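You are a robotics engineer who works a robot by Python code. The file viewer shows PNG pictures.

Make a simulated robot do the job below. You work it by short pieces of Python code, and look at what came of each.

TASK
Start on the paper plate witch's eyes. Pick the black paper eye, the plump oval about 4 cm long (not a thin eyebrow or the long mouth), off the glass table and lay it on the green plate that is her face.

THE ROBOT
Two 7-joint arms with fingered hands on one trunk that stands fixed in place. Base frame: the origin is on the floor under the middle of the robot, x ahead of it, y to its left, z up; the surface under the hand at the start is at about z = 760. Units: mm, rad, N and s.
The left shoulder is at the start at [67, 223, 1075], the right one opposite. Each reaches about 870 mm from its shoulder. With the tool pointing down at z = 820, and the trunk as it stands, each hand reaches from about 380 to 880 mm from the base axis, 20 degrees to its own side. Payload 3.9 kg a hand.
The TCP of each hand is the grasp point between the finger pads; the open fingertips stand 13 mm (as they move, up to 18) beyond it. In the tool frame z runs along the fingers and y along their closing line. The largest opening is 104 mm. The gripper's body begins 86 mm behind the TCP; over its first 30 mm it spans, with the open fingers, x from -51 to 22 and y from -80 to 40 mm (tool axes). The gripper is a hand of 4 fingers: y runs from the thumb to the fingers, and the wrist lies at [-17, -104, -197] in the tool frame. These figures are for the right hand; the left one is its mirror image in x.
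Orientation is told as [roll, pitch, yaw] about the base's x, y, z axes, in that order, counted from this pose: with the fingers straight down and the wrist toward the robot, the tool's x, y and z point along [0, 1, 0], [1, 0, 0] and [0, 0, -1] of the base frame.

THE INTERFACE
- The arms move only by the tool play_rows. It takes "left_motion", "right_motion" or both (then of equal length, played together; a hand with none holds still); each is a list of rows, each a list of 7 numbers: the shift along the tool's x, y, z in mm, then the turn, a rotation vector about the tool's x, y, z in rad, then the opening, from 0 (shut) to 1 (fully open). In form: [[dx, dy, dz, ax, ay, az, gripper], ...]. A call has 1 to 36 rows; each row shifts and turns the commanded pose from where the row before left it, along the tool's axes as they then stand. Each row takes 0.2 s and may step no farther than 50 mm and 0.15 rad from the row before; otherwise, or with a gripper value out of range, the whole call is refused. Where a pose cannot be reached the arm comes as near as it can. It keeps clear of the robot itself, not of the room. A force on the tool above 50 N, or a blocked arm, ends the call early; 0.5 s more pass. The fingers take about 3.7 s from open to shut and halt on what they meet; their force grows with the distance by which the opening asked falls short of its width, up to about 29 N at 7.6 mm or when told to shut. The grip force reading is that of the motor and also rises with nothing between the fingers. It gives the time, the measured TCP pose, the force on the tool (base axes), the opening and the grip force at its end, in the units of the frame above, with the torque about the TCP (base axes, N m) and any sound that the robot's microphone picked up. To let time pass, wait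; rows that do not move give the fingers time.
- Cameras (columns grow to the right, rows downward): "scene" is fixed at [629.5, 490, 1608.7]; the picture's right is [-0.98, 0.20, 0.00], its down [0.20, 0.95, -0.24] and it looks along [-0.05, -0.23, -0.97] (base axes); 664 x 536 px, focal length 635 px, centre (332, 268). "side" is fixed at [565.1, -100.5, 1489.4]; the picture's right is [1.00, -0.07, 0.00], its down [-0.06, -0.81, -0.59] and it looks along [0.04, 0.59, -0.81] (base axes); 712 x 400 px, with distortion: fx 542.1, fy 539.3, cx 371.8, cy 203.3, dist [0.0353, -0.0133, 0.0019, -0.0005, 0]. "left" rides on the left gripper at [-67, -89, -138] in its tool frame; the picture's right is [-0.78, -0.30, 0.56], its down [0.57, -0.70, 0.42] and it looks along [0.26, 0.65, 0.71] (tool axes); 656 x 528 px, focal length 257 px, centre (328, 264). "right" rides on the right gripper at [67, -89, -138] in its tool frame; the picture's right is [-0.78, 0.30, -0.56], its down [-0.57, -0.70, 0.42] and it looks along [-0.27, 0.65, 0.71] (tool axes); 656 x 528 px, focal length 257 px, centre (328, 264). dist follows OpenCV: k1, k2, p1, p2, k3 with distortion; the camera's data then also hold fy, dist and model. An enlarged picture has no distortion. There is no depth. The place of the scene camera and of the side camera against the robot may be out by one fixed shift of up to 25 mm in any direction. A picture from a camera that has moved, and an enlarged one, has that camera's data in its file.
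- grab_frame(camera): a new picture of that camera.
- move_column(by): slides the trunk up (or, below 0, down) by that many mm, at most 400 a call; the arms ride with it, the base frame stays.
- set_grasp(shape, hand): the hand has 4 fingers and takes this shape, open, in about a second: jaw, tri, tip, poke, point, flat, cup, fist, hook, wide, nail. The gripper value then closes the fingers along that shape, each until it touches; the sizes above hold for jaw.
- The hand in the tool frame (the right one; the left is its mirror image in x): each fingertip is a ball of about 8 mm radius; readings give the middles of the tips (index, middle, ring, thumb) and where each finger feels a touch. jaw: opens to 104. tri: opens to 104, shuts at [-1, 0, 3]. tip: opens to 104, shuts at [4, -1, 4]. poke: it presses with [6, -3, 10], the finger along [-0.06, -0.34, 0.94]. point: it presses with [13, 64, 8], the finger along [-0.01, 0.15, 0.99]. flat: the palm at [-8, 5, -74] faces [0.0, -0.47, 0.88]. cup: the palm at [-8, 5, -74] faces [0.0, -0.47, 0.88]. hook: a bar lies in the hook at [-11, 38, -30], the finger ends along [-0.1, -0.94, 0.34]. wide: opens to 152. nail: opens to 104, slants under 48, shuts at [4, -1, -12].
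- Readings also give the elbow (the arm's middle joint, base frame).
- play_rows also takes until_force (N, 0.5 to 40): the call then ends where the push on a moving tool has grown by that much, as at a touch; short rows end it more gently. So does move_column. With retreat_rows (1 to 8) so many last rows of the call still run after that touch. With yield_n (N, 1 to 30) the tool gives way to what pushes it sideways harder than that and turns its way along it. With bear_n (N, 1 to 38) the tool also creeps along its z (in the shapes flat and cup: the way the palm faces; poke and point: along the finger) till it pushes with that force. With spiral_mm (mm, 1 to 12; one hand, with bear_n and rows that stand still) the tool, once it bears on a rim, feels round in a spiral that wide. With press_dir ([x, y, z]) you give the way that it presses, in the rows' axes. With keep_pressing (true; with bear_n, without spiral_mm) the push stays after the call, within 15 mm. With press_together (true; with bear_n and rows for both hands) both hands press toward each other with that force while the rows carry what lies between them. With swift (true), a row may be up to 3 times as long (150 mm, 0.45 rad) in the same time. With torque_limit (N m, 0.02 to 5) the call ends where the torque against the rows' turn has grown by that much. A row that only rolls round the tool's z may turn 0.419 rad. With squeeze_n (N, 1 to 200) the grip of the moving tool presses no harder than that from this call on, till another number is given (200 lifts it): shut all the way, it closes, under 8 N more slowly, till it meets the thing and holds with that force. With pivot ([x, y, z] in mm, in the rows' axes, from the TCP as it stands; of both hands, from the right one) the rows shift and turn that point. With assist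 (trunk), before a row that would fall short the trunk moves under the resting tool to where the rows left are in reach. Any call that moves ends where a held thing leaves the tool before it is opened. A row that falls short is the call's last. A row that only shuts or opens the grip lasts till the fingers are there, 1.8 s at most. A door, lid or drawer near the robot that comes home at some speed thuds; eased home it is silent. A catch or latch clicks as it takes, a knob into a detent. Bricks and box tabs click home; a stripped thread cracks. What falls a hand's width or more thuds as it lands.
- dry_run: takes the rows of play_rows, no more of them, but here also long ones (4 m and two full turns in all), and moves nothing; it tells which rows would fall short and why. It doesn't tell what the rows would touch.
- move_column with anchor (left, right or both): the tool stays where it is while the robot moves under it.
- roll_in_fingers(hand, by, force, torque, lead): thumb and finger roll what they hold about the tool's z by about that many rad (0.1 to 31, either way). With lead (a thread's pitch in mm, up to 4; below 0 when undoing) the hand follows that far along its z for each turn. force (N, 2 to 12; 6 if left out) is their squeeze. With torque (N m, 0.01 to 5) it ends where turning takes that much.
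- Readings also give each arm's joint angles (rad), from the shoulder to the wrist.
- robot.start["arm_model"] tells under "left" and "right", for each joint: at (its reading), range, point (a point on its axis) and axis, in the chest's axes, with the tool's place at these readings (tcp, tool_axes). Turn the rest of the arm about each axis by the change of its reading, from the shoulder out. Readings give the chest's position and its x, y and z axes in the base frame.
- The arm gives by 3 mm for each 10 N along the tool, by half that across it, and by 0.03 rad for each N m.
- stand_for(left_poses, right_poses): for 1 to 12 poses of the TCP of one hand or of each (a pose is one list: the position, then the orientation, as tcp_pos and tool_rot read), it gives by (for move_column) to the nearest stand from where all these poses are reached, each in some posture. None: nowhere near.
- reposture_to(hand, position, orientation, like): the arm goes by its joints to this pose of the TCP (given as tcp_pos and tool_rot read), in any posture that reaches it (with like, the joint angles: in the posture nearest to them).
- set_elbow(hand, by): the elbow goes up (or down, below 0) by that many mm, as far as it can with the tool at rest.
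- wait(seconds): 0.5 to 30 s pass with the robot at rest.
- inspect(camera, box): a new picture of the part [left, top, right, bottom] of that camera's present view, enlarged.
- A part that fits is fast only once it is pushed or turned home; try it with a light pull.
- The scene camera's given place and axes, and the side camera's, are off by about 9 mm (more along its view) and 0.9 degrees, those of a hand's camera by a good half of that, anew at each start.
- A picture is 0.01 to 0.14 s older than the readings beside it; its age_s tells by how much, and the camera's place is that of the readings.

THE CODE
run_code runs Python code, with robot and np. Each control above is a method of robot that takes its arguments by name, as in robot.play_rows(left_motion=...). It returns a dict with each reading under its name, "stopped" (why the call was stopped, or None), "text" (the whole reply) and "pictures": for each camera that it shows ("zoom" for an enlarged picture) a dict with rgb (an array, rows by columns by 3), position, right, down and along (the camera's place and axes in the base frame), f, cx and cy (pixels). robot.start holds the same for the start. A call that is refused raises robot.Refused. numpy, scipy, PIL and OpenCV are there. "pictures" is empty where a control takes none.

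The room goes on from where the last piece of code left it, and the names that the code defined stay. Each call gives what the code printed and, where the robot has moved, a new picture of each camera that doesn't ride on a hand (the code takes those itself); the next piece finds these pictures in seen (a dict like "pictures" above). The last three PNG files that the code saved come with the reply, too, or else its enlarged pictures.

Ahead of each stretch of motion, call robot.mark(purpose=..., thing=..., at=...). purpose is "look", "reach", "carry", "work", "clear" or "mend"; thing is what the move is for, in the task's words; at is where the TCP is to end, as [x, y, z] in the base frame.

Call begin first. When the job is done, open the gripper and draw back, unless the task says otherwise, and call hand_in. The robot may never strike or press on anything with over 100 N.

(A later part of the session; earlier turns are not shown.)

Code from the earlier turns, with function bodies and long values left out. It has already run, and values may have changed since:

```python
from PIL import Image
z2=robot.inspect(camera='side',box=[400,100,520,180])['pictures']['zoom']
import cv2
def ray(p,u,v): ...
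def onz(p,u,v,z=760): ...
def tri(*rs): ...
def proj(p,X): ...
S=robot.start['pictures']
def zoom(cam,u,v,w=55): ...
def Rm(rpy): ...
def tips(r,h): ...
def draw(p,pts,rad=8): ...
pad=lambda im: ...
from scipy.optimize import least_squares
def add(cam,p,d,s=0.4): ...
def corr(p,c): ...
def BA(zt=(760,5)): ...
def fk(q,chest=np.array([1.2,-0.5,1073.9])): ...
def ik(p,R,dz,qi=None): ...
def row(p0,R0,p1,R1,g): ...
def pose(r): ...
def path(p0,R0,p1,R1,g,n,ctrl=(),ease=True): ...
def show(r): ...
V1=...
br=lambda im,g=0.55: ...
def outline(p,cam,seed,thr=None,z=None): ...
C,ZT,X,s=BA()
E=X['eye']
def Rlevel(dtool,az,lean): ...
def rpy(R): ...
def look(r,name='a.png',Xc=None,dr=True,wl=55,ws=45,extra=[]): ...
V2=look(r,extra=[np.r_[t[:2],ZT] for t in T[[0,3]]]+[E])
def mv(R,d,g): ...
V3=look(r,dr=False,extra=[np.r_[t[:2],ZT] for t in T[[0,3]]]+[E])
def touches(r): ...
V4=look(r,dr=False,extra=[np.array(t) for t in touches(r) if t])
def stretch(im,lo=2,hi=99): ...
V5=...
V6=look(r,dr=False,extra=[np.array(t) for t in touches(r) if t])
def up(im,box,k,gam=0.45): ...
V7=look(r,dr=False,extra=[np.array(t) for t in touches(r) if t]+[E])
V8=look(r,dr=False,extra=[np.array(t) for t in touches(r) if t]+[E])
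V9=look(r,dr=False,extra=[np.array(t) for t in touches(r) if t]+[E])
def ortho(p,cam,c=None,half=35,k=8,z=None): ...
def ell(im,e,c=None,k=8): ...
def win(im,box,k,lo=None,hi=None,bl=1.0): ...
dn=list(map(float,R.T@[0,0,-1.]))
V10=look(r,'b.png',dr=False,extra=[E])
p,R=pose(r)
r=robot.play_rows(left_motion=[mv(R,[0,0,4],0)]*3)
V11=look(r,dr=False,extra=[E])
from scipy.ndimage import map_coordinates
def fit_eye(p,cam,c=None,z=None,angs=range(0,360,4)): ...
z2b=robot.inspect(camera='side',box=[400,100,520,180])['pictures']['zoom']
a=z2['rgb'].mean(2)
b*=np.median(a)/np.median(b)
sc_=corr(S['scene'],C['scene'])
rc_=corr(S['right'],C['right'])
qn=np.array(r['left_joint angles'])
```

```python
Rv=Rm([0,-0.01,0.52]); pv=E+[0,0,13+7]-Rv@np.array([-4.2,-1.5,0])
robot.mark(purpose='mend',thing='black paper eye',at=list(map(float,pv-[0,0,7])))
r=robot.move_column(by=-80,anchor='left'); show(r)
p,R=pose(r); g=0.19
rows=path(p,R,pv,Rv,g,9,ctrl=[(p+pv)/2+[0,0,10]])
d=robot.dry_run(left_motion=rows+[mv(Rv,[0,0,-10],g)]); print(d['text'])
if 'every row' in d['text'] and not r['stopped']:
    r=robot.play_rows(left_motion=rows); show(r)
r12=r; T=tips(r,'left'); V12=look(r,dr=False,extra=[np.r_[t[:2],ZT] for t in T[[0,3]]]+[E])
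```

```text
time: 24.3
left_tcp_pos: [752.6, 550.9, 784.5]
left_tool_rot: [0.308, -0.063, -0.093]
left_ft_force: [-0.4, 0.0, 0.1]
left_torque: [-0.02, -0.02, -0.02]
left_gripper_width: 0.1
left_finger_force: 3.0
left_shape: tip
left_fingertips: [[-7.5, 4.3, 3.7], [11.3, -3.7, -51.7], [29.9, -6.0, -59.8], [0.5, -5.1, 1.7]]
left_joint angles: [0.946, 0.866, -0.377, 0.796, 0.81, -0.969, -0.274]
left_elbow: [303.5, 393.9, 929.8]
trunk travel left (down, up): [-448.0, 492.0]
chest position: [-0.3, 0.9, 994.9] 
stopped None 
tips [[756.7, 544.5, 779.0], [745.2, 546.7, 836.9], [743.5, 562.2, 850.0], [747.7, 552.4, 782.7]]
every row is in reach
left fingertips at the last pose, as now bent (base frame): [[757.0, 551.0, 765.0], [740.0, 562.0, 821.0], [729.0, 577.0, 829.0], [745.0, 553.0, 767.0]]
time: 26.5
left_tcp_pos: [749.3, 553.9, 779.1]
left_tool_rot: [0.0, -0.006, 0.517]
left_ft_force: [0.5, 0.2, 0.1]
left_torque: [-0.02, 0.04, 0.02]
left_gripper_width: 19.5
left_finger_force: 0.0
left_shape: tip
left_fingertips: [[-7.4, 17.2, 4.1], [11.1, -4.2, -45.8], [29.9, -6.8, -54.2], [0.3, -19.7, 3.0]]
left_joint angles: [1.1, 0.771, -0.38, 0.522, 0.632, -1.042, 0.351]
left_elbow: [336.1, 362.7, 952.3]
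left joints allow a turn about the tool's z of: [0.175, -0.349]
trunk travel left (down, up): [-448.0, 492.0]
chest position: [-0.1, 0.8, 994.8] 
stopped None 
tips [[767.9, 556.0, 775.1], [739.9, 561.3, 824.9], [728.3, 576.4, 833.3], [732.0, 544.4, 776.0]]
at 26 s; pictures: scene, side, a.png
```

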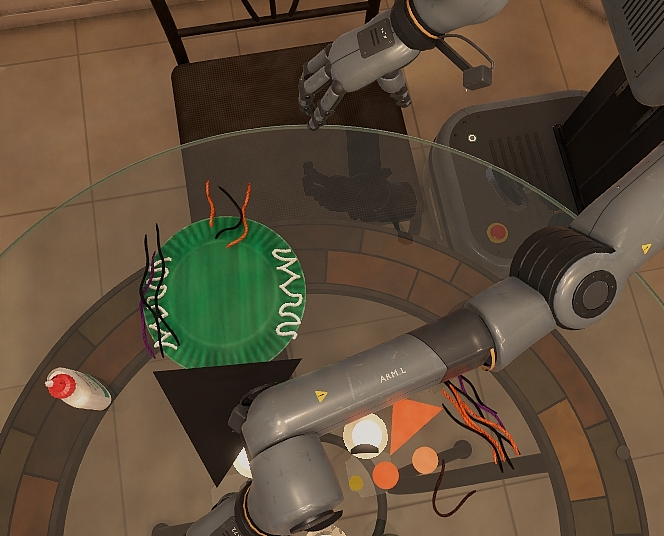

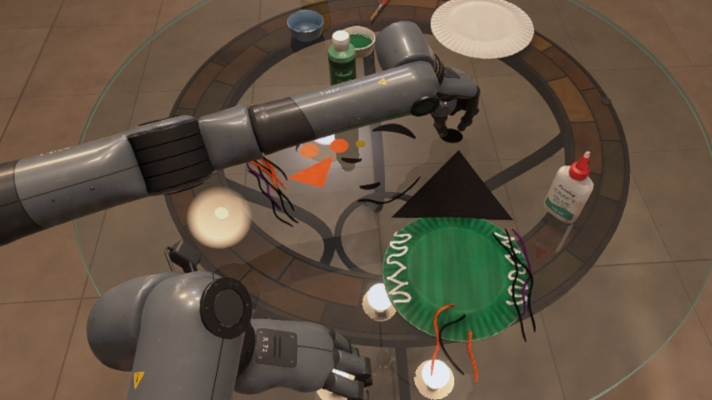

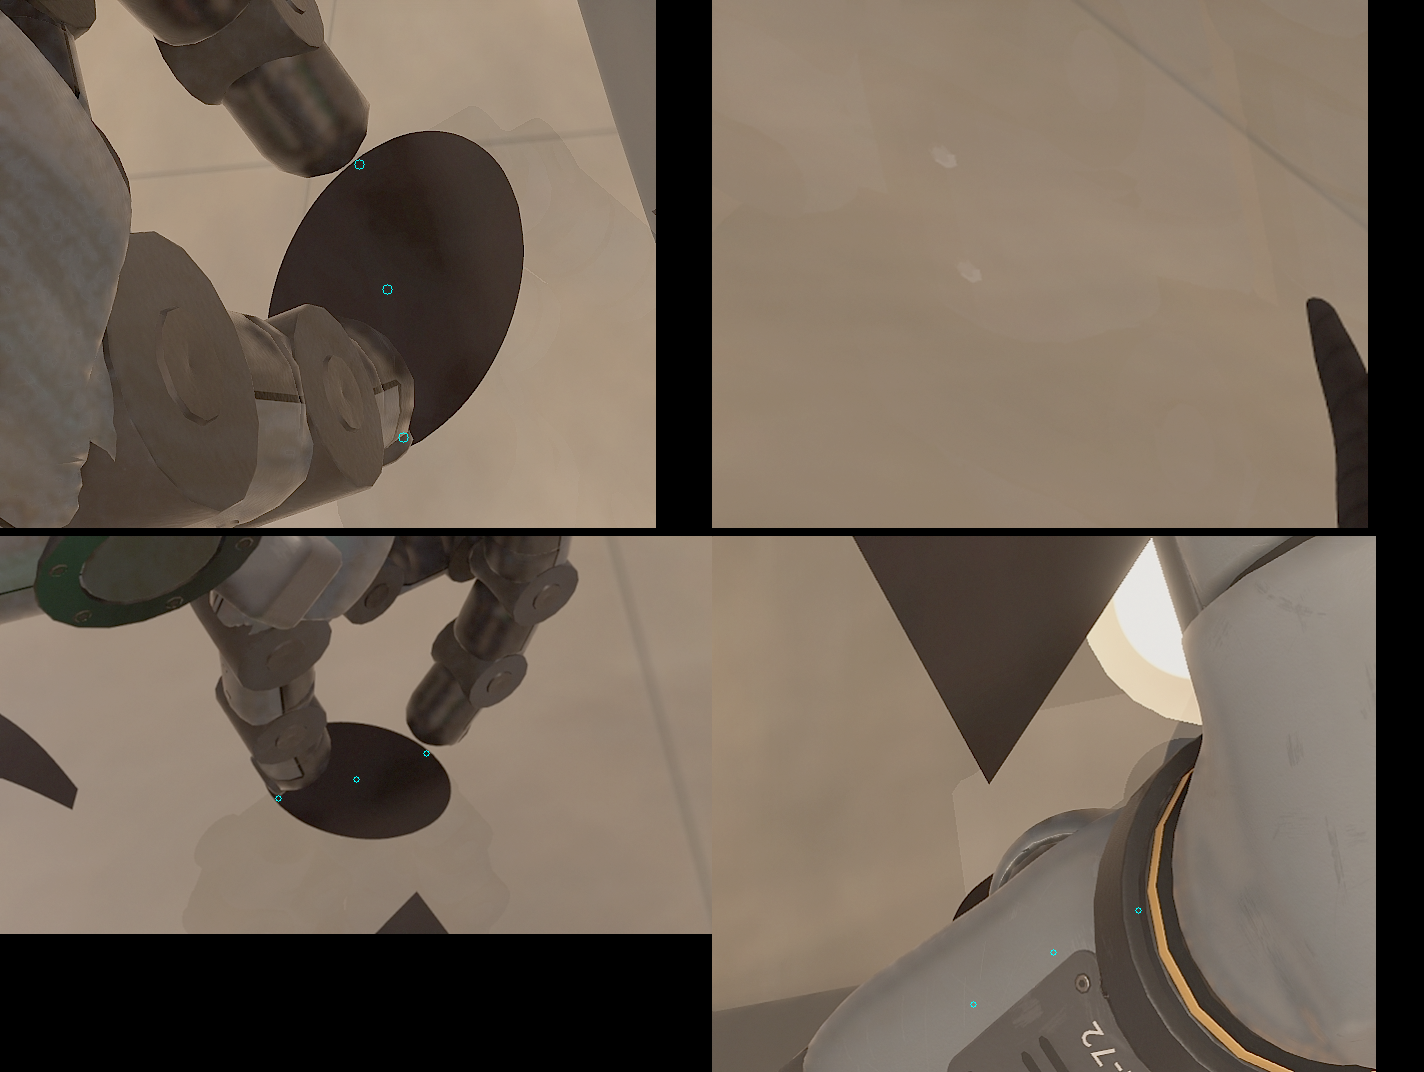

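```python
def look(r,name='a.png',Xc=None,extra=[],wl=55,ws=59):
    T=tips(r,'left'); Xc=(T[0]+T[3])/2-[0,0,4] if Xc is None else Xc
    out={};ims=[]
    for cam,w in (('left',wl),('side',ws)):
        base=robot.grab_frame(camera=cam)['pictures'][cam]
        out[cam]=zoom(cam,*proj(corr(base,C[cam]),Xc),w)
        q=corr(out[cam],C[cam]); q['rgb']=br(q['rgb'],0.6); ims.append(draw(q,extra,0.7))
    Image.fromarray(np.hstack([ims[0],cv2.resize(ims[1][67:331,186:526],None,fx=2,fy=2,interpolation=cv2.INTER_CUBIC)])).save(name)
    return out
p,R=pose(r); g=0.145
robot.mark(purpose='reach',thing='black paper eye',at=list(map(float,p+[0.7,-1.3,-6])))
rows=[mv(R,[0.35,-0.65,-1.5],g)]*2+[mv(R,[0,0,-1],g)]*8
r=robot.play_rows(left_motion=rows,until_force=2.0); show(r); print(touches(r))
r=robot.play_rows(left_motion=[[0,0,0,0,0,0,g]]*4,bear_n=6,keep_pressing=True); show(r); print(touches(r)); r13=r
V13=look(r,extra=[np.array(t) for t in touches(r) if t]); print(fit_eye(V13['side'],'side'))
```

```text
time: 28.6
left_tcp_pos: [750.4, 554.2, 774.0]
left_tool_rot: [0.002, -0.006, 0.517]
left_ft_force: [-0.4, 0.4, 0.5]
left_torque: [0.06, -0.06, -0.01]
left_gripper_width: 14.6
left_finger_force: 0.1
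left_shape: tip
left_fingertips: [[-8.2, 14.2, 3.9], [11.1, -4.2, -45.8], [29.9, -6.8, -54.2], [0.6, -15.8, 3.2]]
left_joint angles: [1.094, 0.764, -0.382, 0.517, 0.628, -1.03, 0.353]
left_elbow: [334.4, 362.9, 952.0]
left joints allow a turn about the tool's z of: [0.175, -0.349]
trunk travel left (down, up): [-448.0, 492.0]
chest position: [-0.3, 0.8, 994.8]
stopped in row 8 (left hand): the force on the tool changed by as much as was asked; the commanded pose now lies on the row's line, as far along as the tool got 
stopped stopped in row 8 (left hand): the force on the tool changed by as much as was asked; the commanded pose now lies on the row's line, as far along as the tool got 
tips [[766.8, 554.1, 770.2], [741.1, 561.6, 819.8], [729.5, 576.6, 828.2], [736.4, 546.9, 770.7]]
[]
time: 29.9
left_tcp_pos: [751.0, 553.1, 773.0]
left_tool_rot: [0.002, -0.006, 0.517]
left_ft_force: [-0.2, 0.4, 3.2]
left_mean force: [-0.52, -0.07, 3.94]
left_still pressing with: 6
left_torque: [-0.04, 0.02, -0.02]
left_gripper_width: 14.1
left_finger_force: 0.1
left_shape: tip
left_fingertips: [[-6.8, 8.1, 1.6], [10.5, -4.6, -49.3], [30.6, -6.6, -56.7], [-1.4, -10.3, 0.3]]
left_touch: [-, -, -, [-4.0, -12.2, 12.7]]
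left_joint angles: [1.1, 0.761, -0.386, 0.501, 0.632, -1.023, 0.347]
left_elbow: [332.7, 362.4, 951.5]
left joints allow a turn about the tool's z of: [0.175, -0.349]
trunk travel left (down, up): [-448.0, 492.0]
chest position: [-0.7, 0.6, 994.8] 
stopped None 
tips [[761.4, 551.2, 771.4], [741.6, 559.7, 822.3], [729.9, 576.2, 829.7], [742.7, 546.8, 772.6]]
[None, None, None, [742.4, 543.7, 760.2]]
(array([757.249, 550.313]), np.float64(-26.4), 58, np.float64(0.09))
at 30 s; pictures: scene, side, a.png
```

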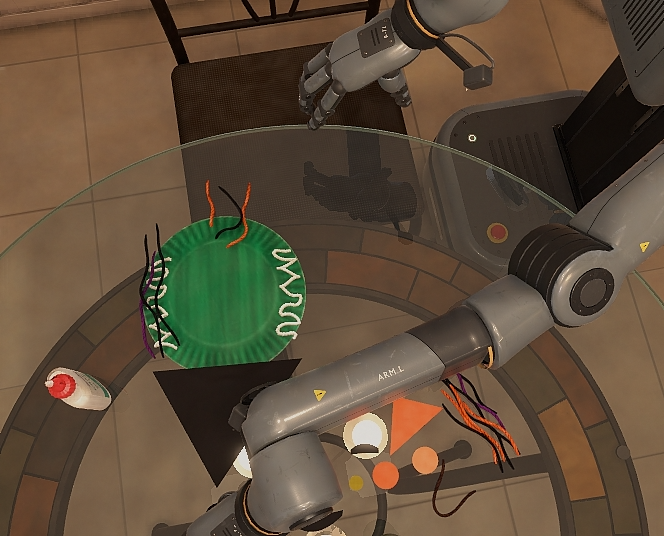

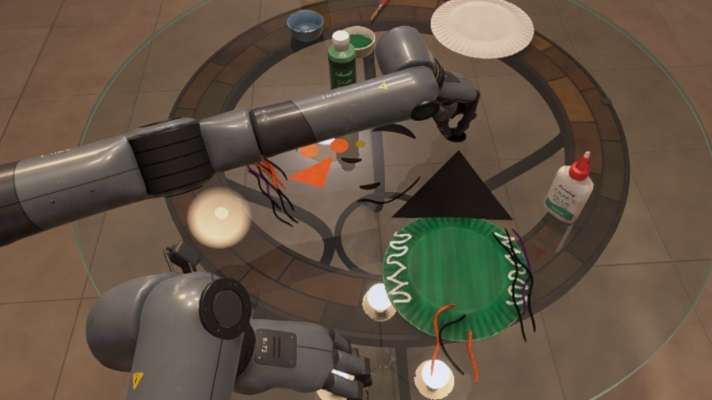

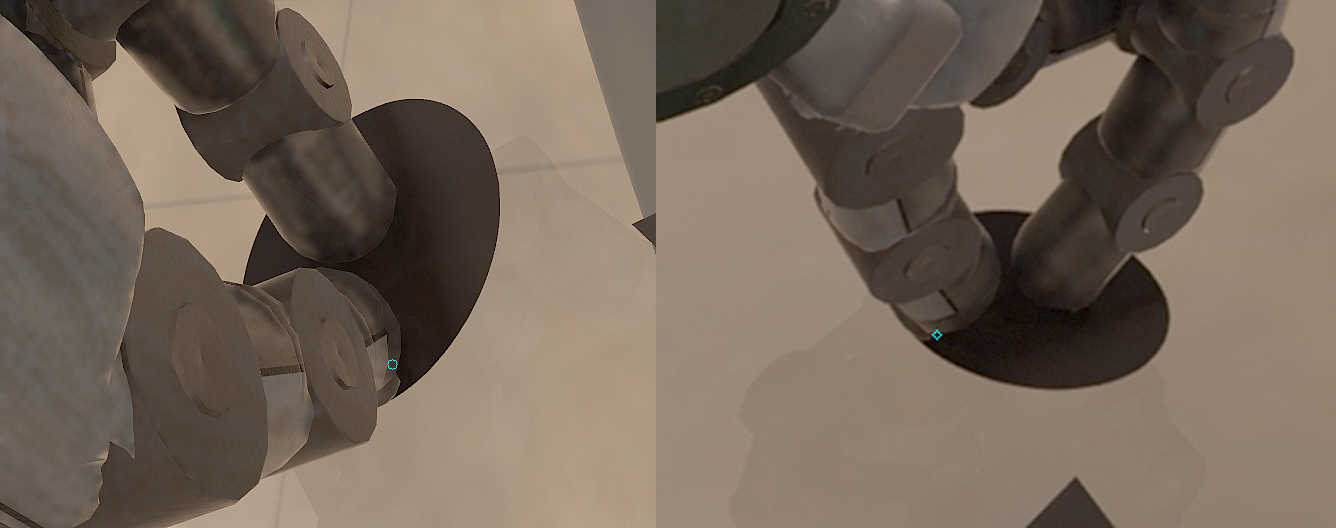

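```python
p,R=pose(r); g=0.18
robot.mark(purpose='mend',thing='black paper eye',at=list(map(float,p+R@[0,-8,0])))
rows=[[0,-2,0,0,0,0,g]]*4+[[0,0,0,0,0,0,g]]*2
r=robot.play_rows(left_motion=rows,bear_n=2,keep_pressing=True); show(r); print(touches(r)); r14=r
V14=look(r,extra=[np.array(t) for t in touches(r) if t]); T=tips(r,'left'); print(fit_eye(V14['side'],'side',(T[0]+T[3])/2))
```

```text
time: 31.7
left_tcp_pos: [743.1, 549.2, 772.1]
left_tool_rot: [0.002, -0.007, 0.514]
left_ft_force: [0.2, 0.1, 2.6]
left_mean force: [0.01, -0.01, 1.93]
left_still pressing with: 2
left_torque: [0.0, 0.02, -0.01]
left_gripper_width: 18.0
left_finger_force: 0.1
left_shape: tip
left_fingertips: [[-8.0, 15.1, 3.6], [10.7, -3.9, -46.5], [30.4, -6.8, -53.8], [-0.7, -16.6, 3.4]]
left_touch: [-, -, -, [-3.6, -21.5, 12.7]]
left_joint angles: [1.005, 0.791, -0.34, 0.667, 0.604, -1.084, 0.4]
left_elbow: [321.0, 374.9, 933.8]
left joints allow a turn about the tool's z of: [0.349, -0.524]
trunk travel left (down, up): [-448.0, 492.0]
chest position: [-0.5, 0.7, 994.9] 
stopped None 
tips [[760.2, 549.7, 768.6], [734.2, 556.4, 818.6], [722.0, 572.0, 825.9], [729.0, 540.4, 768.6]]
[None, None, None, [726.2, 535.6, 759.2]]
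(array([742.245, 548.246]), np.float64(915.4), 23, np.float64(0.68))
at 32 s; pictures: scene, side, a.png
```

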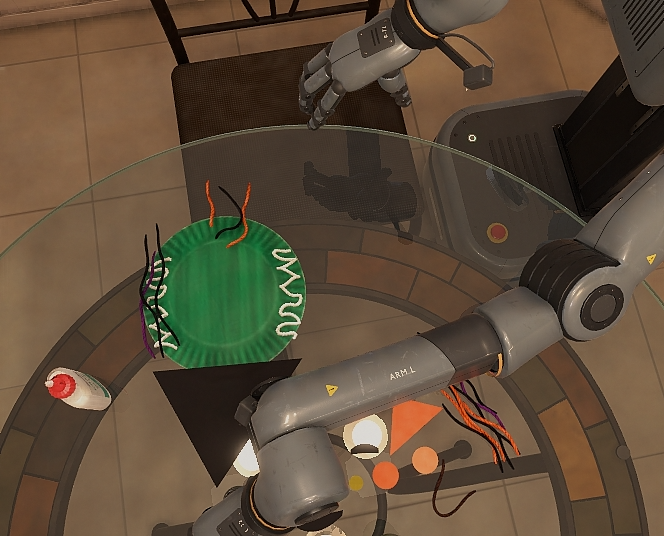

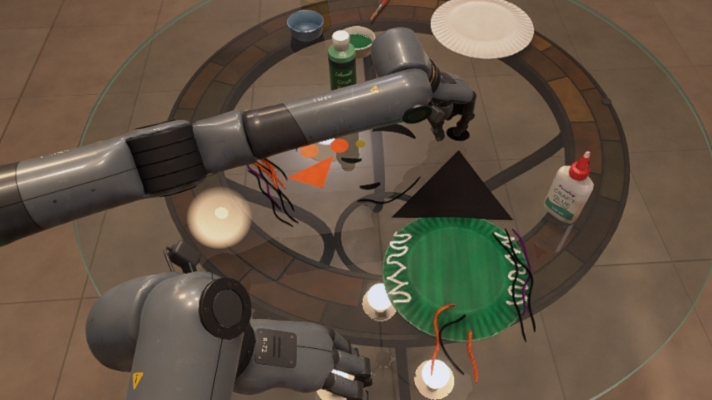

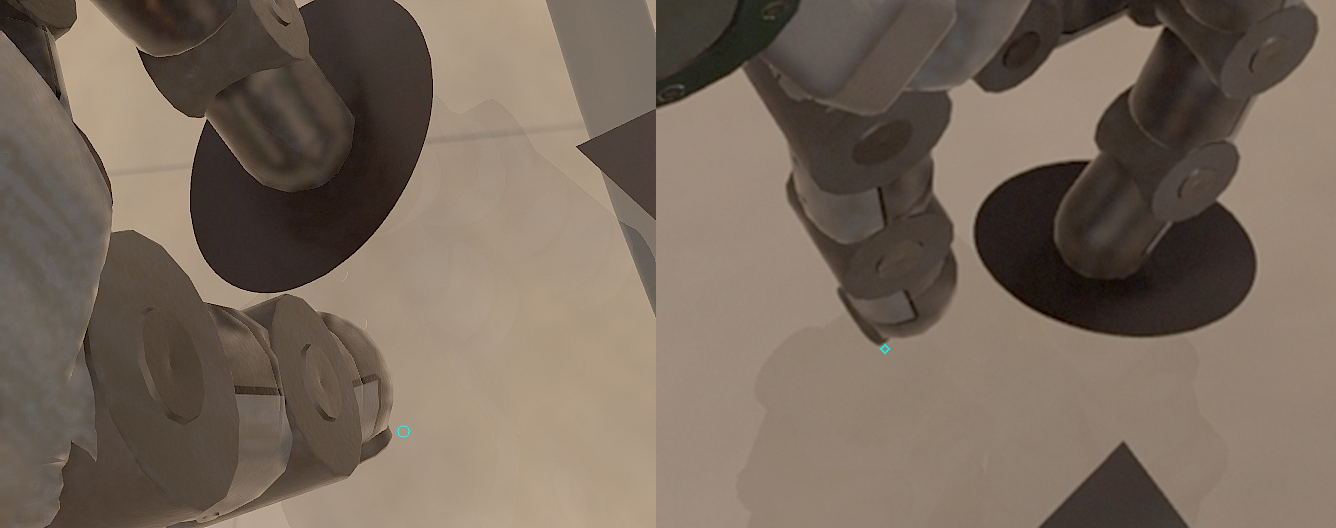

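```python
fe=fit_eye(V14['side'],'side',[757,550]); print(fe); E2=np.r_[fe[0],ZT]
p,R=pose(r); g=0.40
Rv=Rm([0.01,0.012,0.62]); pv=E2+[0,0,13+3]-Rv@np.array([-5.5,5.5,0]); print(pv)
rows=[mv(R,[0,0,3],0.2)]+path(p+[0,0,3],R,pv,Rv,g,5,ctrl=[(p+pv)/2+[0,0,5]])
d=robot.dry_run(left_motion=rows+[mv(Rv,[0,0,-7],g)]); print(d['text'],ik(pv,Rv,-79,np.array(r['left_joint angles']))[0])
if 'every row' in d['text']:
    robot.mark(purpose='reach',thing='black paper eye',at=list(map(float,pv-[0,0,3])))
    r=robot.play_rows(left_motion=rows); show(r)
    r=robot.play_rows(left_motion=[[0,0,0,0,0,0,g]]*7,bear_n=4,keep_pressing=True); show(r); print(touches(r)); r15=r
    V15=look(r,extra=[np.array(t) for t in touches(r) if t],wl=65); print(fit_eye(V15['side'],'side',E2))
```

```text
(array([763.72 , 553.002]), np.float64(158.6), 41, np.float64(0.05))
[756.049 554.283 776.172]
every row is in reach
left fingertips at the last pose, as now bent (base frame): [[773.0, 556.0, 765.0], [747.0, 561.0, 815.0], [734.0, 574.0, 823.0], [741.0, 544.0, 766.0]] [ 1.306  0.817 -1.262  0.358  1.311 -0.908  0.525]
time: 33.4
left_tcp_pos: [755.3, 554.0, 775.3]
left_tool_rot: [0.005, 0.011, 0.625]
left_ft_force: [0.1, -0.5, -1.1]
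left_torque: [0.02, -0.02, 0.02]
left_gripper_width: 42.9
left_finger_force: 0.1
left_shape: tip
left_fingertips: [[-9.5, 28.1, 4.2], [10.7, -3.9, -46.5], [30.4, -6.8, -53.8], [0.8, -29.7, 3.2]]
left_joint angles: [1.288, 0.803, -1.155, 0.347, 1.218, -0.918, 0.52]
left_elbow: [349.0, 348.7, 982.8]
left joints allow a turn about the tool's z of: [0.0, 0.0]
trunk travel left (down, up): [-448.0, 492.0]
chest position: [-0.2, -0.0, 995.8] 
stopped None 
tips [[783.6, 562.7, 770.7], [746.4, 560.5, 821.9], [732.6, 574.8, 829.3], [730.7, 537.3, 772.4]]
time: 35.3
left_tcp_pos: [755.9, 554.2, 773.5]
left_tool_rot: [0.005, 0.004, 0.619]
left_ft_force: [-0.3, -0.8, 1.7]
left_mean force: [-0.01, -0.26, 2.91]
left_still pressing with: 4
left_torque: [-0.02, -0.07, 0.01]
left_gripper_width: 40.6
left_finger_force: 0.0
left_shape: tip
left_fingertips: [[-9.2, 26.0, 3.4], [10.7, -3.9, -46.5], [30.4, -6.8, -53.8], [0.8, -29.7, 3.2]]
left_touch: [[-13.7, 27.5, 12.9], -, -, -]
left_joint angles: [1.286, 0.806, -1.183, 0.351, 1.244, -0.902, 0.522]
left_elbow: [351.0, 345.7, 985.1]
left joints allow a turn about the tool's z of: [0.0, 0.0]
trunk travel left (down, up): [-448.0, 492.0]
chest position: [-0.4, -0.5, 995.7] 
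stopped None 
tips [[782.4, 561.8, 770.0], [746.8, 560.6, 820.1], [733.1, 574.9, 827.5], [731.2, 537.6, 770.4]]
[[786.2, 559.0, 760.4], None, None, None]
(array([767.258, 553.898]), np.float64(-21.6), 59, np.float64(0.1))
at 35 s; pictures: scene, side, a.png
```

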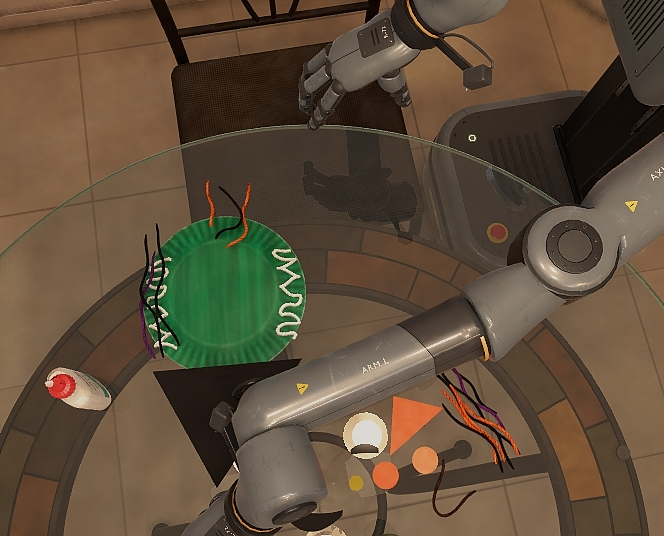

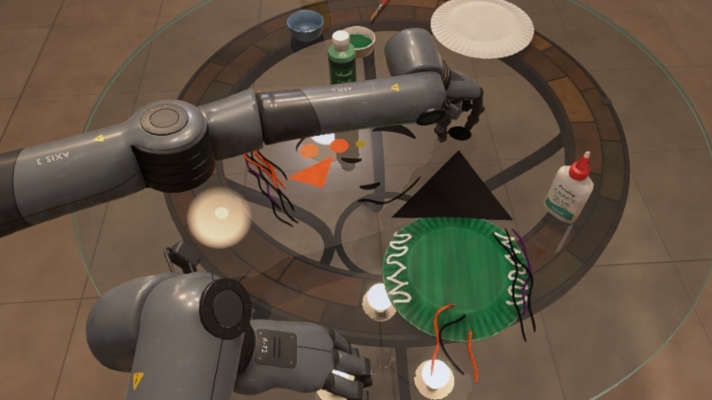

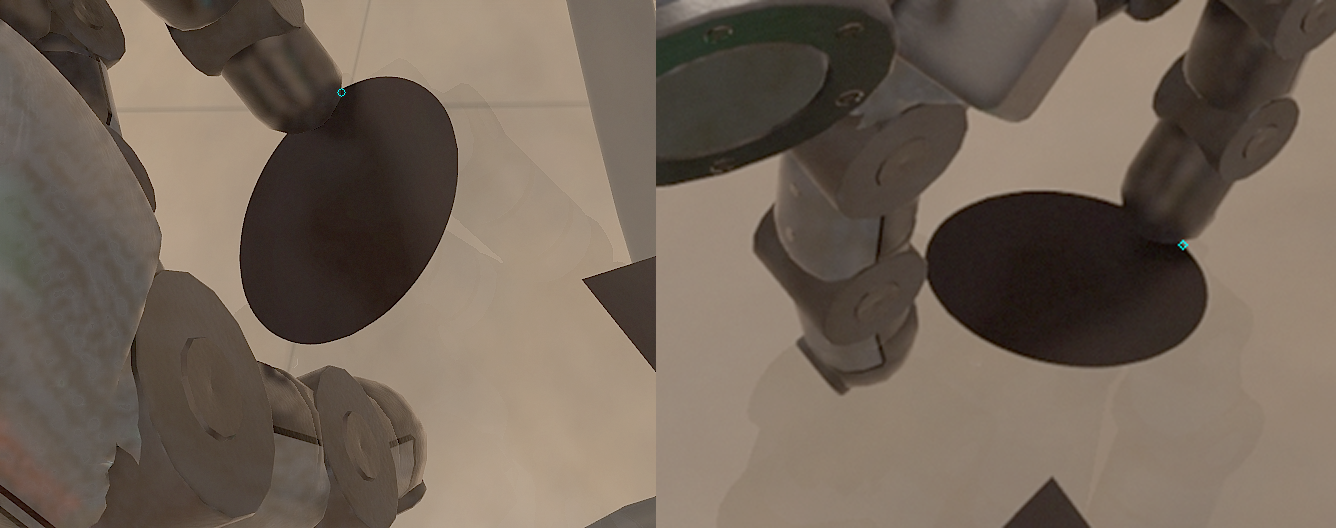

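```python
p,R=pose(r)
robot.mark(purpose='mend',thing='black paper eye',at=list(map(float,p+[-15,-6,0])))
rows=[mv(R,[-15/8,-6/8,0],x) for x in np.linspace(0.40,0.24,8)]; g=0.24
rows+=[[0,0,0,0,0,0,g]]*2
r=robot.play_rows(left_motion=rows,bear_n=3,keep_pressing=True,squeeze_n=4); show(r); print(touches(r)); r16=r
def find_eye(V,c0):
    best=None
    for dx in (-8,0,8):
        for dy in (-5,0,5):
            try: f=fit_eye(V['side'],'side',[c0[0]+dx,c0[1]+dy],angs=range(0,360,8))
            except Exception: continue
            sc=f[2]/(0.15+f[3])
            if best is None or sc>best[0]: best=(sc,f)
    return fit_eye(V['side'],'side',best[1][0])
V16=look(r,extra=[np.array(t) for t in touches(r) if t],wl=60); T=tips(r,'left'); print(find_eye(V16,(T[0]+T[3])/2))
```

```text
time: 36.8
left_tcp_pos: [748.2, 550.6, 773.5]
left_tool_rot: [0.006, 0.008, 0.619]
left_ft_force: [-1.0, -0.3, 4.3]
left_still pressing with: 3
left_torque: [0.02, -0.04, -0.03]
left_gripper_width: 29.7
left_finger_force: 0.0
left_shape: tip
left_fingertips: [[-8.7, 21.5, 3.7], [10.7, -3.9, -46.5], [30.4, -6.8, -53.8], [0.3, -23.3, 2.7]]
left_touch: [[-13.6, 21.9, 13.1], -, -, -]
left_joint angles: [1.351, 0.648, -0.932, 0.045, 1.073, -0.88, 0.349]
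left_elbow: [368.2, 301.4, 989.2]
left hand out of reach, approached as far as the arm can: row 5 (row 5: joint 4 at its end (1 is at the shoulder); short by 2.0 mm and 0.0 rad)
left joints allow a turn about the tool's z of: [0.349, -0.349]
trunk travel left (down, up): [-448.0, 492.0]
chest position: [0.2, -0.3, 994.9] 
stopped None 
tips [[770.7, 556.0, 769.6], [739.3, 557.0, 820.1], [725.6, 571.4, 827.5], [729.0, 537.3, 771.0]]
[[773.8, 552.2, 760.1], None, None, None]
(array([759.503, 549.874]), np.float64(-24.4), 64, np.float64(0.08))
at 37 s; pictures: scene, side, a.png
```

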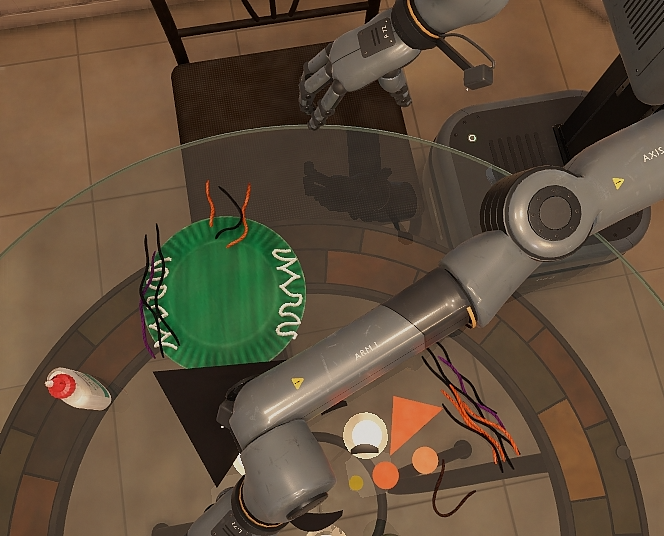

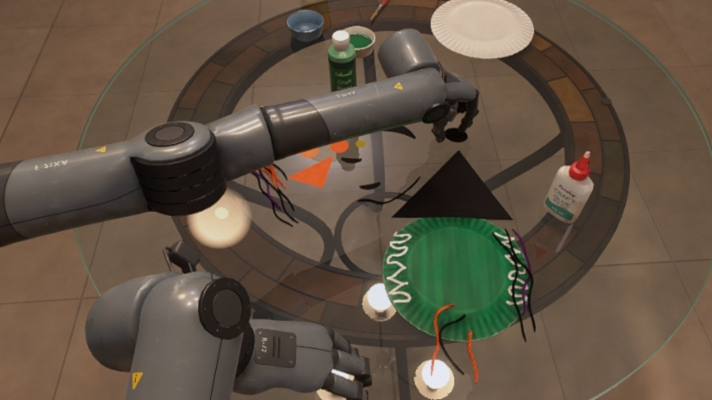

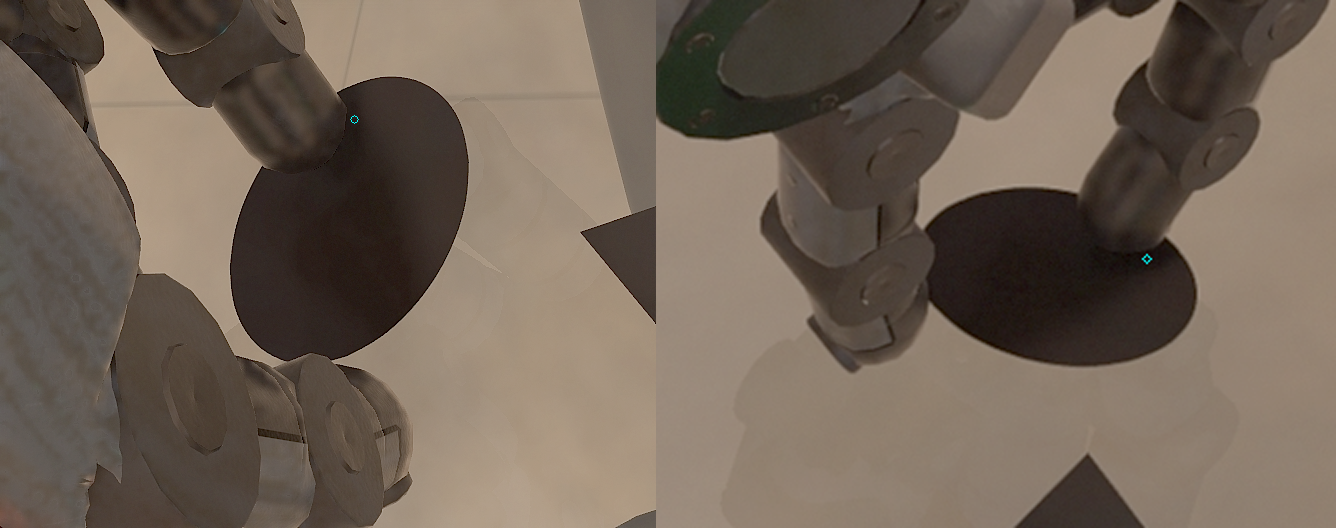

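```python
p,R=pose(r); qc=np.array(r['left_joint angles']); ch=np.array(r['chest position'])
E3=np.array([759.5,549.9,ZT])
print('fk err',fk(qc,ch)[0]-p)
for yaw in (0.52,0.62):
  for roll in (0,-0.04):
    Rv=Rm([roll,0.0,yaw]); pv=E3+[0,0,13]-Rv@np.array([-4,-1,0])
    print(yaw,roll,pv,ik(pv,Rv,-79,np.array(r13['left_joint angles'])))
print(robot.dry_run(left_motion=[mv(R,[0,0,5],g)]*3)['text'])
qa,_=ik(p+[0,0,15],R,-79,qc); qb,_=ik(p+[0,0,15],R,-79,np.array(r13['left_joint angles'])); print(qa,qb)
for t in np.linspace(0,1,6): print(fk(qa+(qb-qa)*t,ch)[0])
# past contacts in the paper's own frame
for n,rr,c,a in (('13',r13,(757.2,550.3),-26.4),('14',r14,(763.7,553),-21.4),('15',r15,(767.3,553.9),-21.6),('16',r16,(759.5,549.9),-24.4)):
    a=np.radians(a);M=np.array([[np.cos(a),np.sin(a)],[-np.sin(a),np.cos(a)]]);T=tips(rr,'left')
    print(n,M@(T[0,:2]-c),M@(T[3,:2]-c))
import os; print(sorted(os.listdir('.'))[-30:])
```

```text
fk err [-0.448  1.795 -3.249]
0.52 0 [758.38  553.868 773.051] (array([ 1.3  ,  0.831, -1.262,  0.36 ,  1.396, -0.863,  0.389]), np.float64(0.08665082386235108))
0.52 -0.04 [758.382 553.865 772.891] (array([ 1.277,  0.833, -1.137,  0.357,  1.336, -0.871,  0.367]), np.float64(0.05817173901278265))
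0.62 0 [757.99  553.737 773.051] (array([ 1.259,  0.787, -1.005,  0.342,  1.089, -0.923,  0.507]), np.float64(0.02374840717987933))
0.62 -0.04 [757.992 553.734 772.891] (array([ 1.225,  0.762, -0.728,  0.329,  0.892, -0.941,  0.464]), np.float64(0.01041821646425452))
every row is in reach
left fingertips at the last pose, as now bent (base frame): [[771.0, 557.0, 782.0], [738.0, 558.0, 833.0], [725.0, 571.0, 841.0], [727.0, 537.0, 784.0]]
[ 1.379  0.621  0.783  0.045 -0.619 -0.917  0.3  ] [ 1.104  0.767 -0.392  0.549  0.563 -1.105  0.487]
[747.467 550.935 788.488]
[734.768 589.908 802.957]
[731.947 608.702 818.916]
[737.012 606.804 827.202]
[744.815 586.029 819.124]
[747.2 550.8 788.5]
13 [3.37  2.678] [-11.393  -9.57 ]
14 [-2.046 -4.371] [-27.721 -24.347]
15 [11.125 12.9  ] [-27.549 -28.412]
16 [ 7.703 10.181] [-22.561 -24.041]
['.link', '.mark', '.new', '.shown', 'a.png', 'b.png', 'c.png', 'left.png', 'now.json', 'pics', 'plate.png', 'printed.txt', 'right.png']
at 37 s; pictures: scene, side
```

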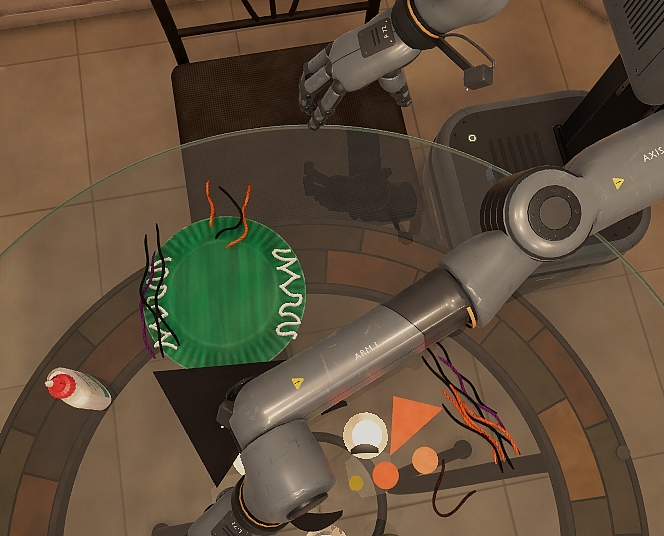

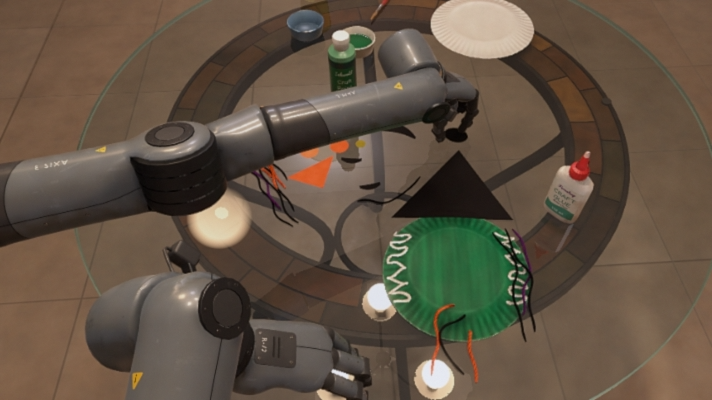

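```python
p,R=pose(r); g=0.27
robot.mark(purpose='mend',thing='black paper eye',at=list(map(float,p+[0,0,20])))
r=robot.play_rows(left_motion=[mv(R,[0,0,5],g)]*4); show(r); r17=r
V17=look(r,Xc=E3,wl=60); print(find_eye(V17,E3))
p,R=pose(r); qa=np.array(r['left_joint angles']); ch=np.array(r['chest position'])
qb,e=ik(p,R,-79,np.array(r13['left_joint angles'])); print(qb,e)
for t in np.linspace(0,1,6): print(fk(qa+(qb-qa)*t,ch)[0])
```

```text
time: 38.2
left_tcp_pos: [748.8, 550.9, 790.1]
left_tool_rot: [0.008, 0.011, 0.622]
left_ft_force: [0.2, 0.0, -0.5]
left_torque: [-0.03, 0.03, -0.02]
left_gripper_width: 26.0
left_finger_force: 0.1
left_shape: tip
left_fingertips: [[-8.7, 21.5, 3.7], [10.7, -3.9, -46.5], [30.4, -6.8, -53.8], [-0.9, -22.9, 3.0]]
left_joint angles: [1.374, 0.642, -0.215, 0.042, 0.367, -0.92, 0.326]
left_elbow: [364.6, 315.6, 1013.8]
left joints allow a turn about the tool's z of: [0.175, -0.175]
trunk travel left (down, up): [-450.0, 490.0]
chest position: [-0.3, 1.5, 997.9] 
stopped None 
tips [[771.3, 556.4, 786.1], [740.0, 557.3, 836.7], [726.3, 571.6, 844.2], [730.7, 536.8, 787.3]]
(array([759.616, 549.708]), np.float64(-26.1), 71, np.float64(0.09))
[ 1.124  0.762 -0.401  0.52   0.566 -1.101  0.481] 0.0001782522985479972
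[748.    552.342 791.773]
[749.693 559.437 796.435]
[750.633 562.966 799.261]
[750.697 562.965 799.863]
[749.68  559.548 797.901]
[747.3 552.9 793.1]
at 38 s; pictures: scene, side, a.png
```

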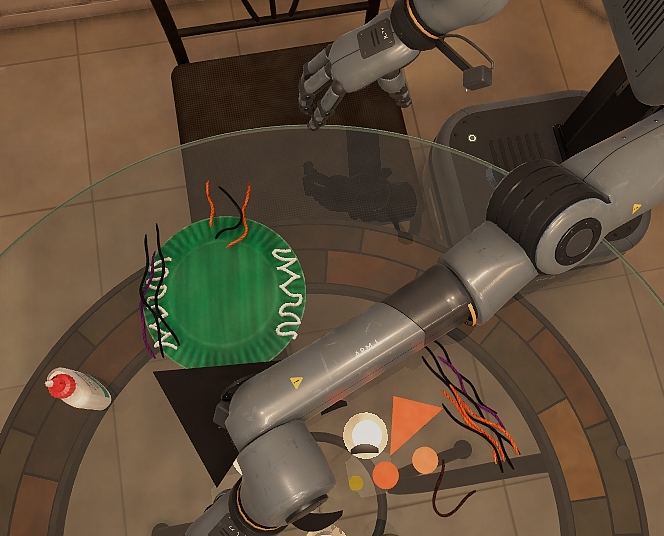

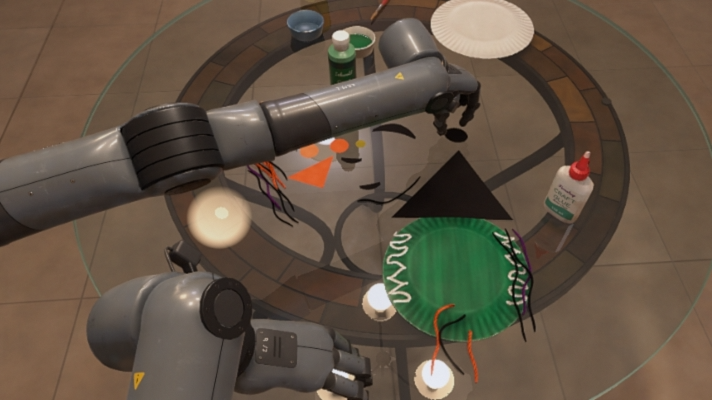

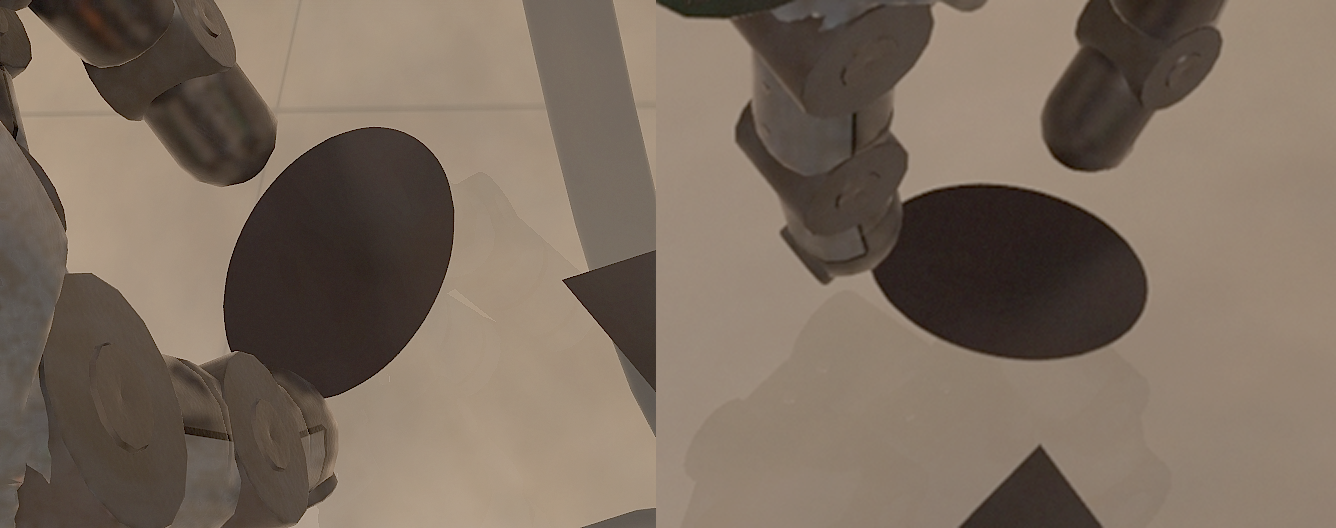

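```python
E3=np.array([759.6,549.7,ZT])
Rd=Rm([-0.03,0.07,0.5]); it=np.array([-11,46,13.0])
pd=E3+[0,0,20]-Rd@it
qb,e=ik(pd,Rd,-77,np.array(r13['left_joint angles'])); print(pd,qb,e)
low=min(fk(qa+(qb-qa)*t,ch)[0][2] for t in np.linspace(0,1,11)); print(low)
im=br(ortho(S['scene'],'scene',c=[650,470],half=160,k=3))
for X_ in ([712,518],E3): cv2.circle(im,(int(480+(X_[0]-650)*3),int(480-(X_[1]-470)*3)),63,(0,255,255),1)
th=pd+Rd@[0,-50,3]
cv2.line(im,(int(480+(th[0]-650)*3),int(480-(th[1]-470)*3)),(int(480+(th[0]-47-650)*3),int(480-(th[1]-32-470)*3)),(255,0,0),2)
Image.fromarray(im).save('b.png')
if low>785:
    robot.mark(purpose='mend',thing='black paper eye',at=list(map(float,pd)))
    r=robot.reposture_to(hand='left',position=list(map(float,pd)),orientation=[-0.03,0.07,0.5],like=list(map(float,qb))); show(r); r18=r
```

```text
[714.649 538.116 795.902] [ 0.911  0.861 -0.264  0.89   0.665 -1.271  0.417] 0.000613279829966251
791.7725310364717
time: 40.1
left_tcp_pos: [713.9, 537.6, 795.8]
left_tool_rot: [-0.028, 0.064, 0.501]
left_ft_force: [-0.2, -0.3, -0.5]
left_torque: [0.01, 0.02, 0.02]
left_gripper_width: 26.0
left_finger_force: 0.0
left_shape: tip
left_fingertips: [[-8.7, 21.5, 3.7], [10.7, -3.9, -46.5], [30.4, -6.8, -53.8], [-0.9, -22.9, 3.0]]
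left_joint angles: [0.902, 0.848, -0.243, 0.895, 0.639, -1.272, 0.415]
left_elbow: [301.7, 397.6, 920.8]
trunk travel left (down, up): [-450.0, 490.0]
chest position: [-0.6, 1.5, 997.8] 
stopped None 
tips [[736.8, 540.1, 791.0], [707.3, 547.7, 842.1], [695.6, 563.9, 849.1], [694.2, 525.7, 794.3]]
at 40 s; pictures: scene, side, b.png
```

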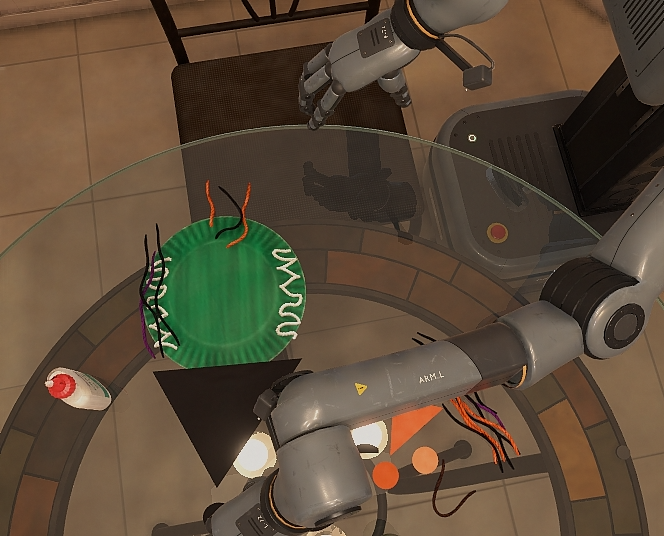

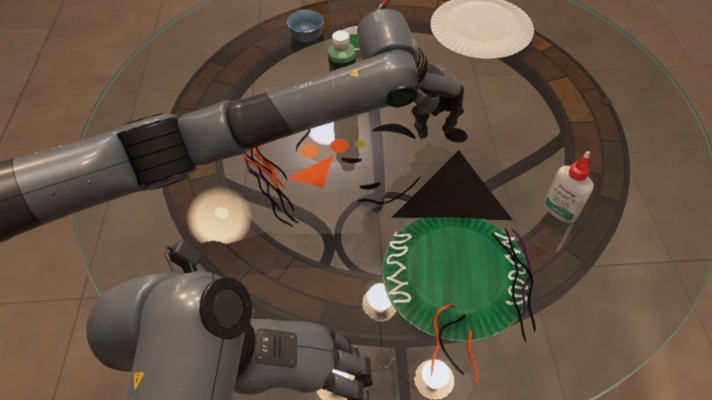

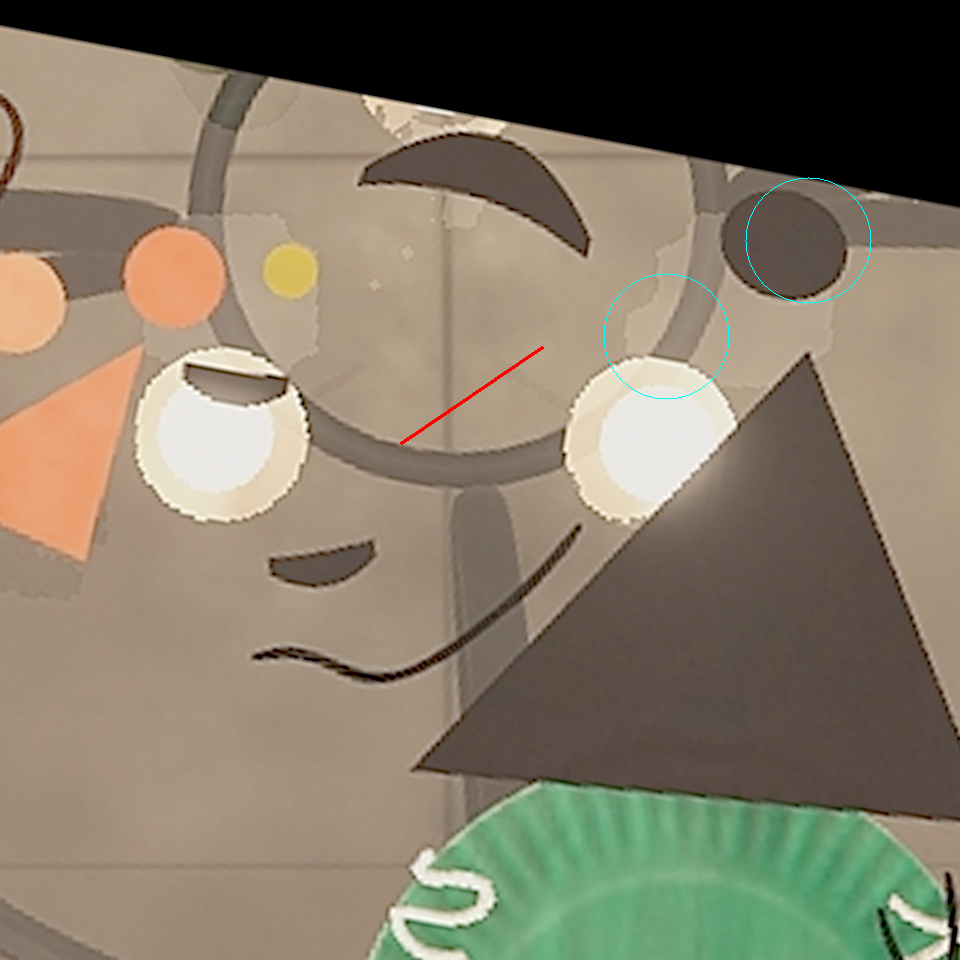

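```python
p,R=pose(r); g=0.75
robot.mark(purpose='reach',thing='black paper eye',at=list(map(float,p+[1.5,0.8,-20])))
rows=[mv(R,[0.15,0.08,-1.4],x) for x in list(np.linspace(0.33,g,8))+[g,g]]+[mv(R,[0,0,-1.2],g)]*9
r=robot.play_rows(left_motion=rows,until_force=2.0); show(r); print(touches(r))
T=tips(r,'left')
if r['stopped'] and np.linalg.norm(T[0,:2]-E3[:2])<7 and T[0,2]<774:
    p,R=pose(r); dv=np.array([695,510,ZT])-E3
    robot.mark(purpose='work',thing='black paper eye',at=list(map(float,p+dv)))
    r=robot.play_rows(left_motion=path(p,R,p+dv,R,g,14),bear_n=2.5,press_dir=list(map(float,R.T@[0,0,-1.]))); show(r); print(touches(r))
r19=r; T=tips(r,'left'); V19=look(r,Xc=T[0],extra=[np.array(t) for t in touches(r) if t]); print(find_eye(V19,T[0]))
```

```text
time: 44.2
left_tcp_pos: [716.5, 539.9, 775.2]
left_tool_rot: [-0.029, 0.064, 0.501]
left_ft_force: [0.3, -0.9, 0.6]
left_torque: [0.02, -0.04, 0.03]
left_gripper_width: 80.7
left_finger_force: 0.1
left_shape: tip
left_fingertips: [[-11.2, 46.4, 4.6], [10.7, -3.9, -46.5], [30.4, -6.8, -53.8], [-0.1, -47.6, 2.6]]
left_joint angles: [0.895, 0.827, -0.25, 0.857, 0.634, -1.225, 0.41]
left_elbow: [303.3, 392.5, 915.3]
left joints allow a turn about the tool's z of: [0.524, -0.698]
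trunk travel left (down, up): [-451.0, 489.0]
chest position: [-0.7, 1.4, 997.8]
stopped in row 18 (left hand): the force on the tool changed by as much as was asked; the commanded pose now lies on the row's line, as far along as the tool got 
stopped stopped in row 18 (left hand): the force on the tool changed by as much as was asked; the commanded pose now lies on the row's line, as far along as the tool got 
tips [[762.3, 552.1, 768.0], [709.9, 550.0, 821.5], [698.2, 566.3, 828.4], [674.8, 516.9, 775.7]]
[]
time: 47.5
left_tcp_pos: [652.4, 500.0, 776.0]
left_tool_rot: [-0.031, 0.066, 0.499]
left_ft_force: [0.2, 0.3, 1.6]
left_torque: [0.04, -0.13, -0.02]
left_gripper_width: 80.6
left_finger_force: 0.1
left_shape: tip
left_fingertips: [[-11.2, 46.4, 4.6], [10.7, -3.9, -46.5], [30.4, -6.8, -53.8], [-0.1, -47.6, 2.6]]
left_joint angles: [0.55, 0.874, -0.096, 1.408, 0.6, -1.417, 0.585]
left_elbow: [235.7, 426.4, 861.2]
left joints allow a turn about the tool's z of: [1.222, -1.396]
trunk travel left (down, up): [-451.0, 489.0]
chest position: [-0.8, 1.3, 997.8] 
stopped None 
tips [[698.2, 512.1, 768.7], [645.8, 510.3, 822.3], [634.2, 526.6, 829.2], [610.6, 477.0, 776.5]]
[]
(array([695.02 , 510.569]), np.float64(-26.1), 78, np.float64(0.06))
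at 48 s; pictures: scene, side, a.png
```

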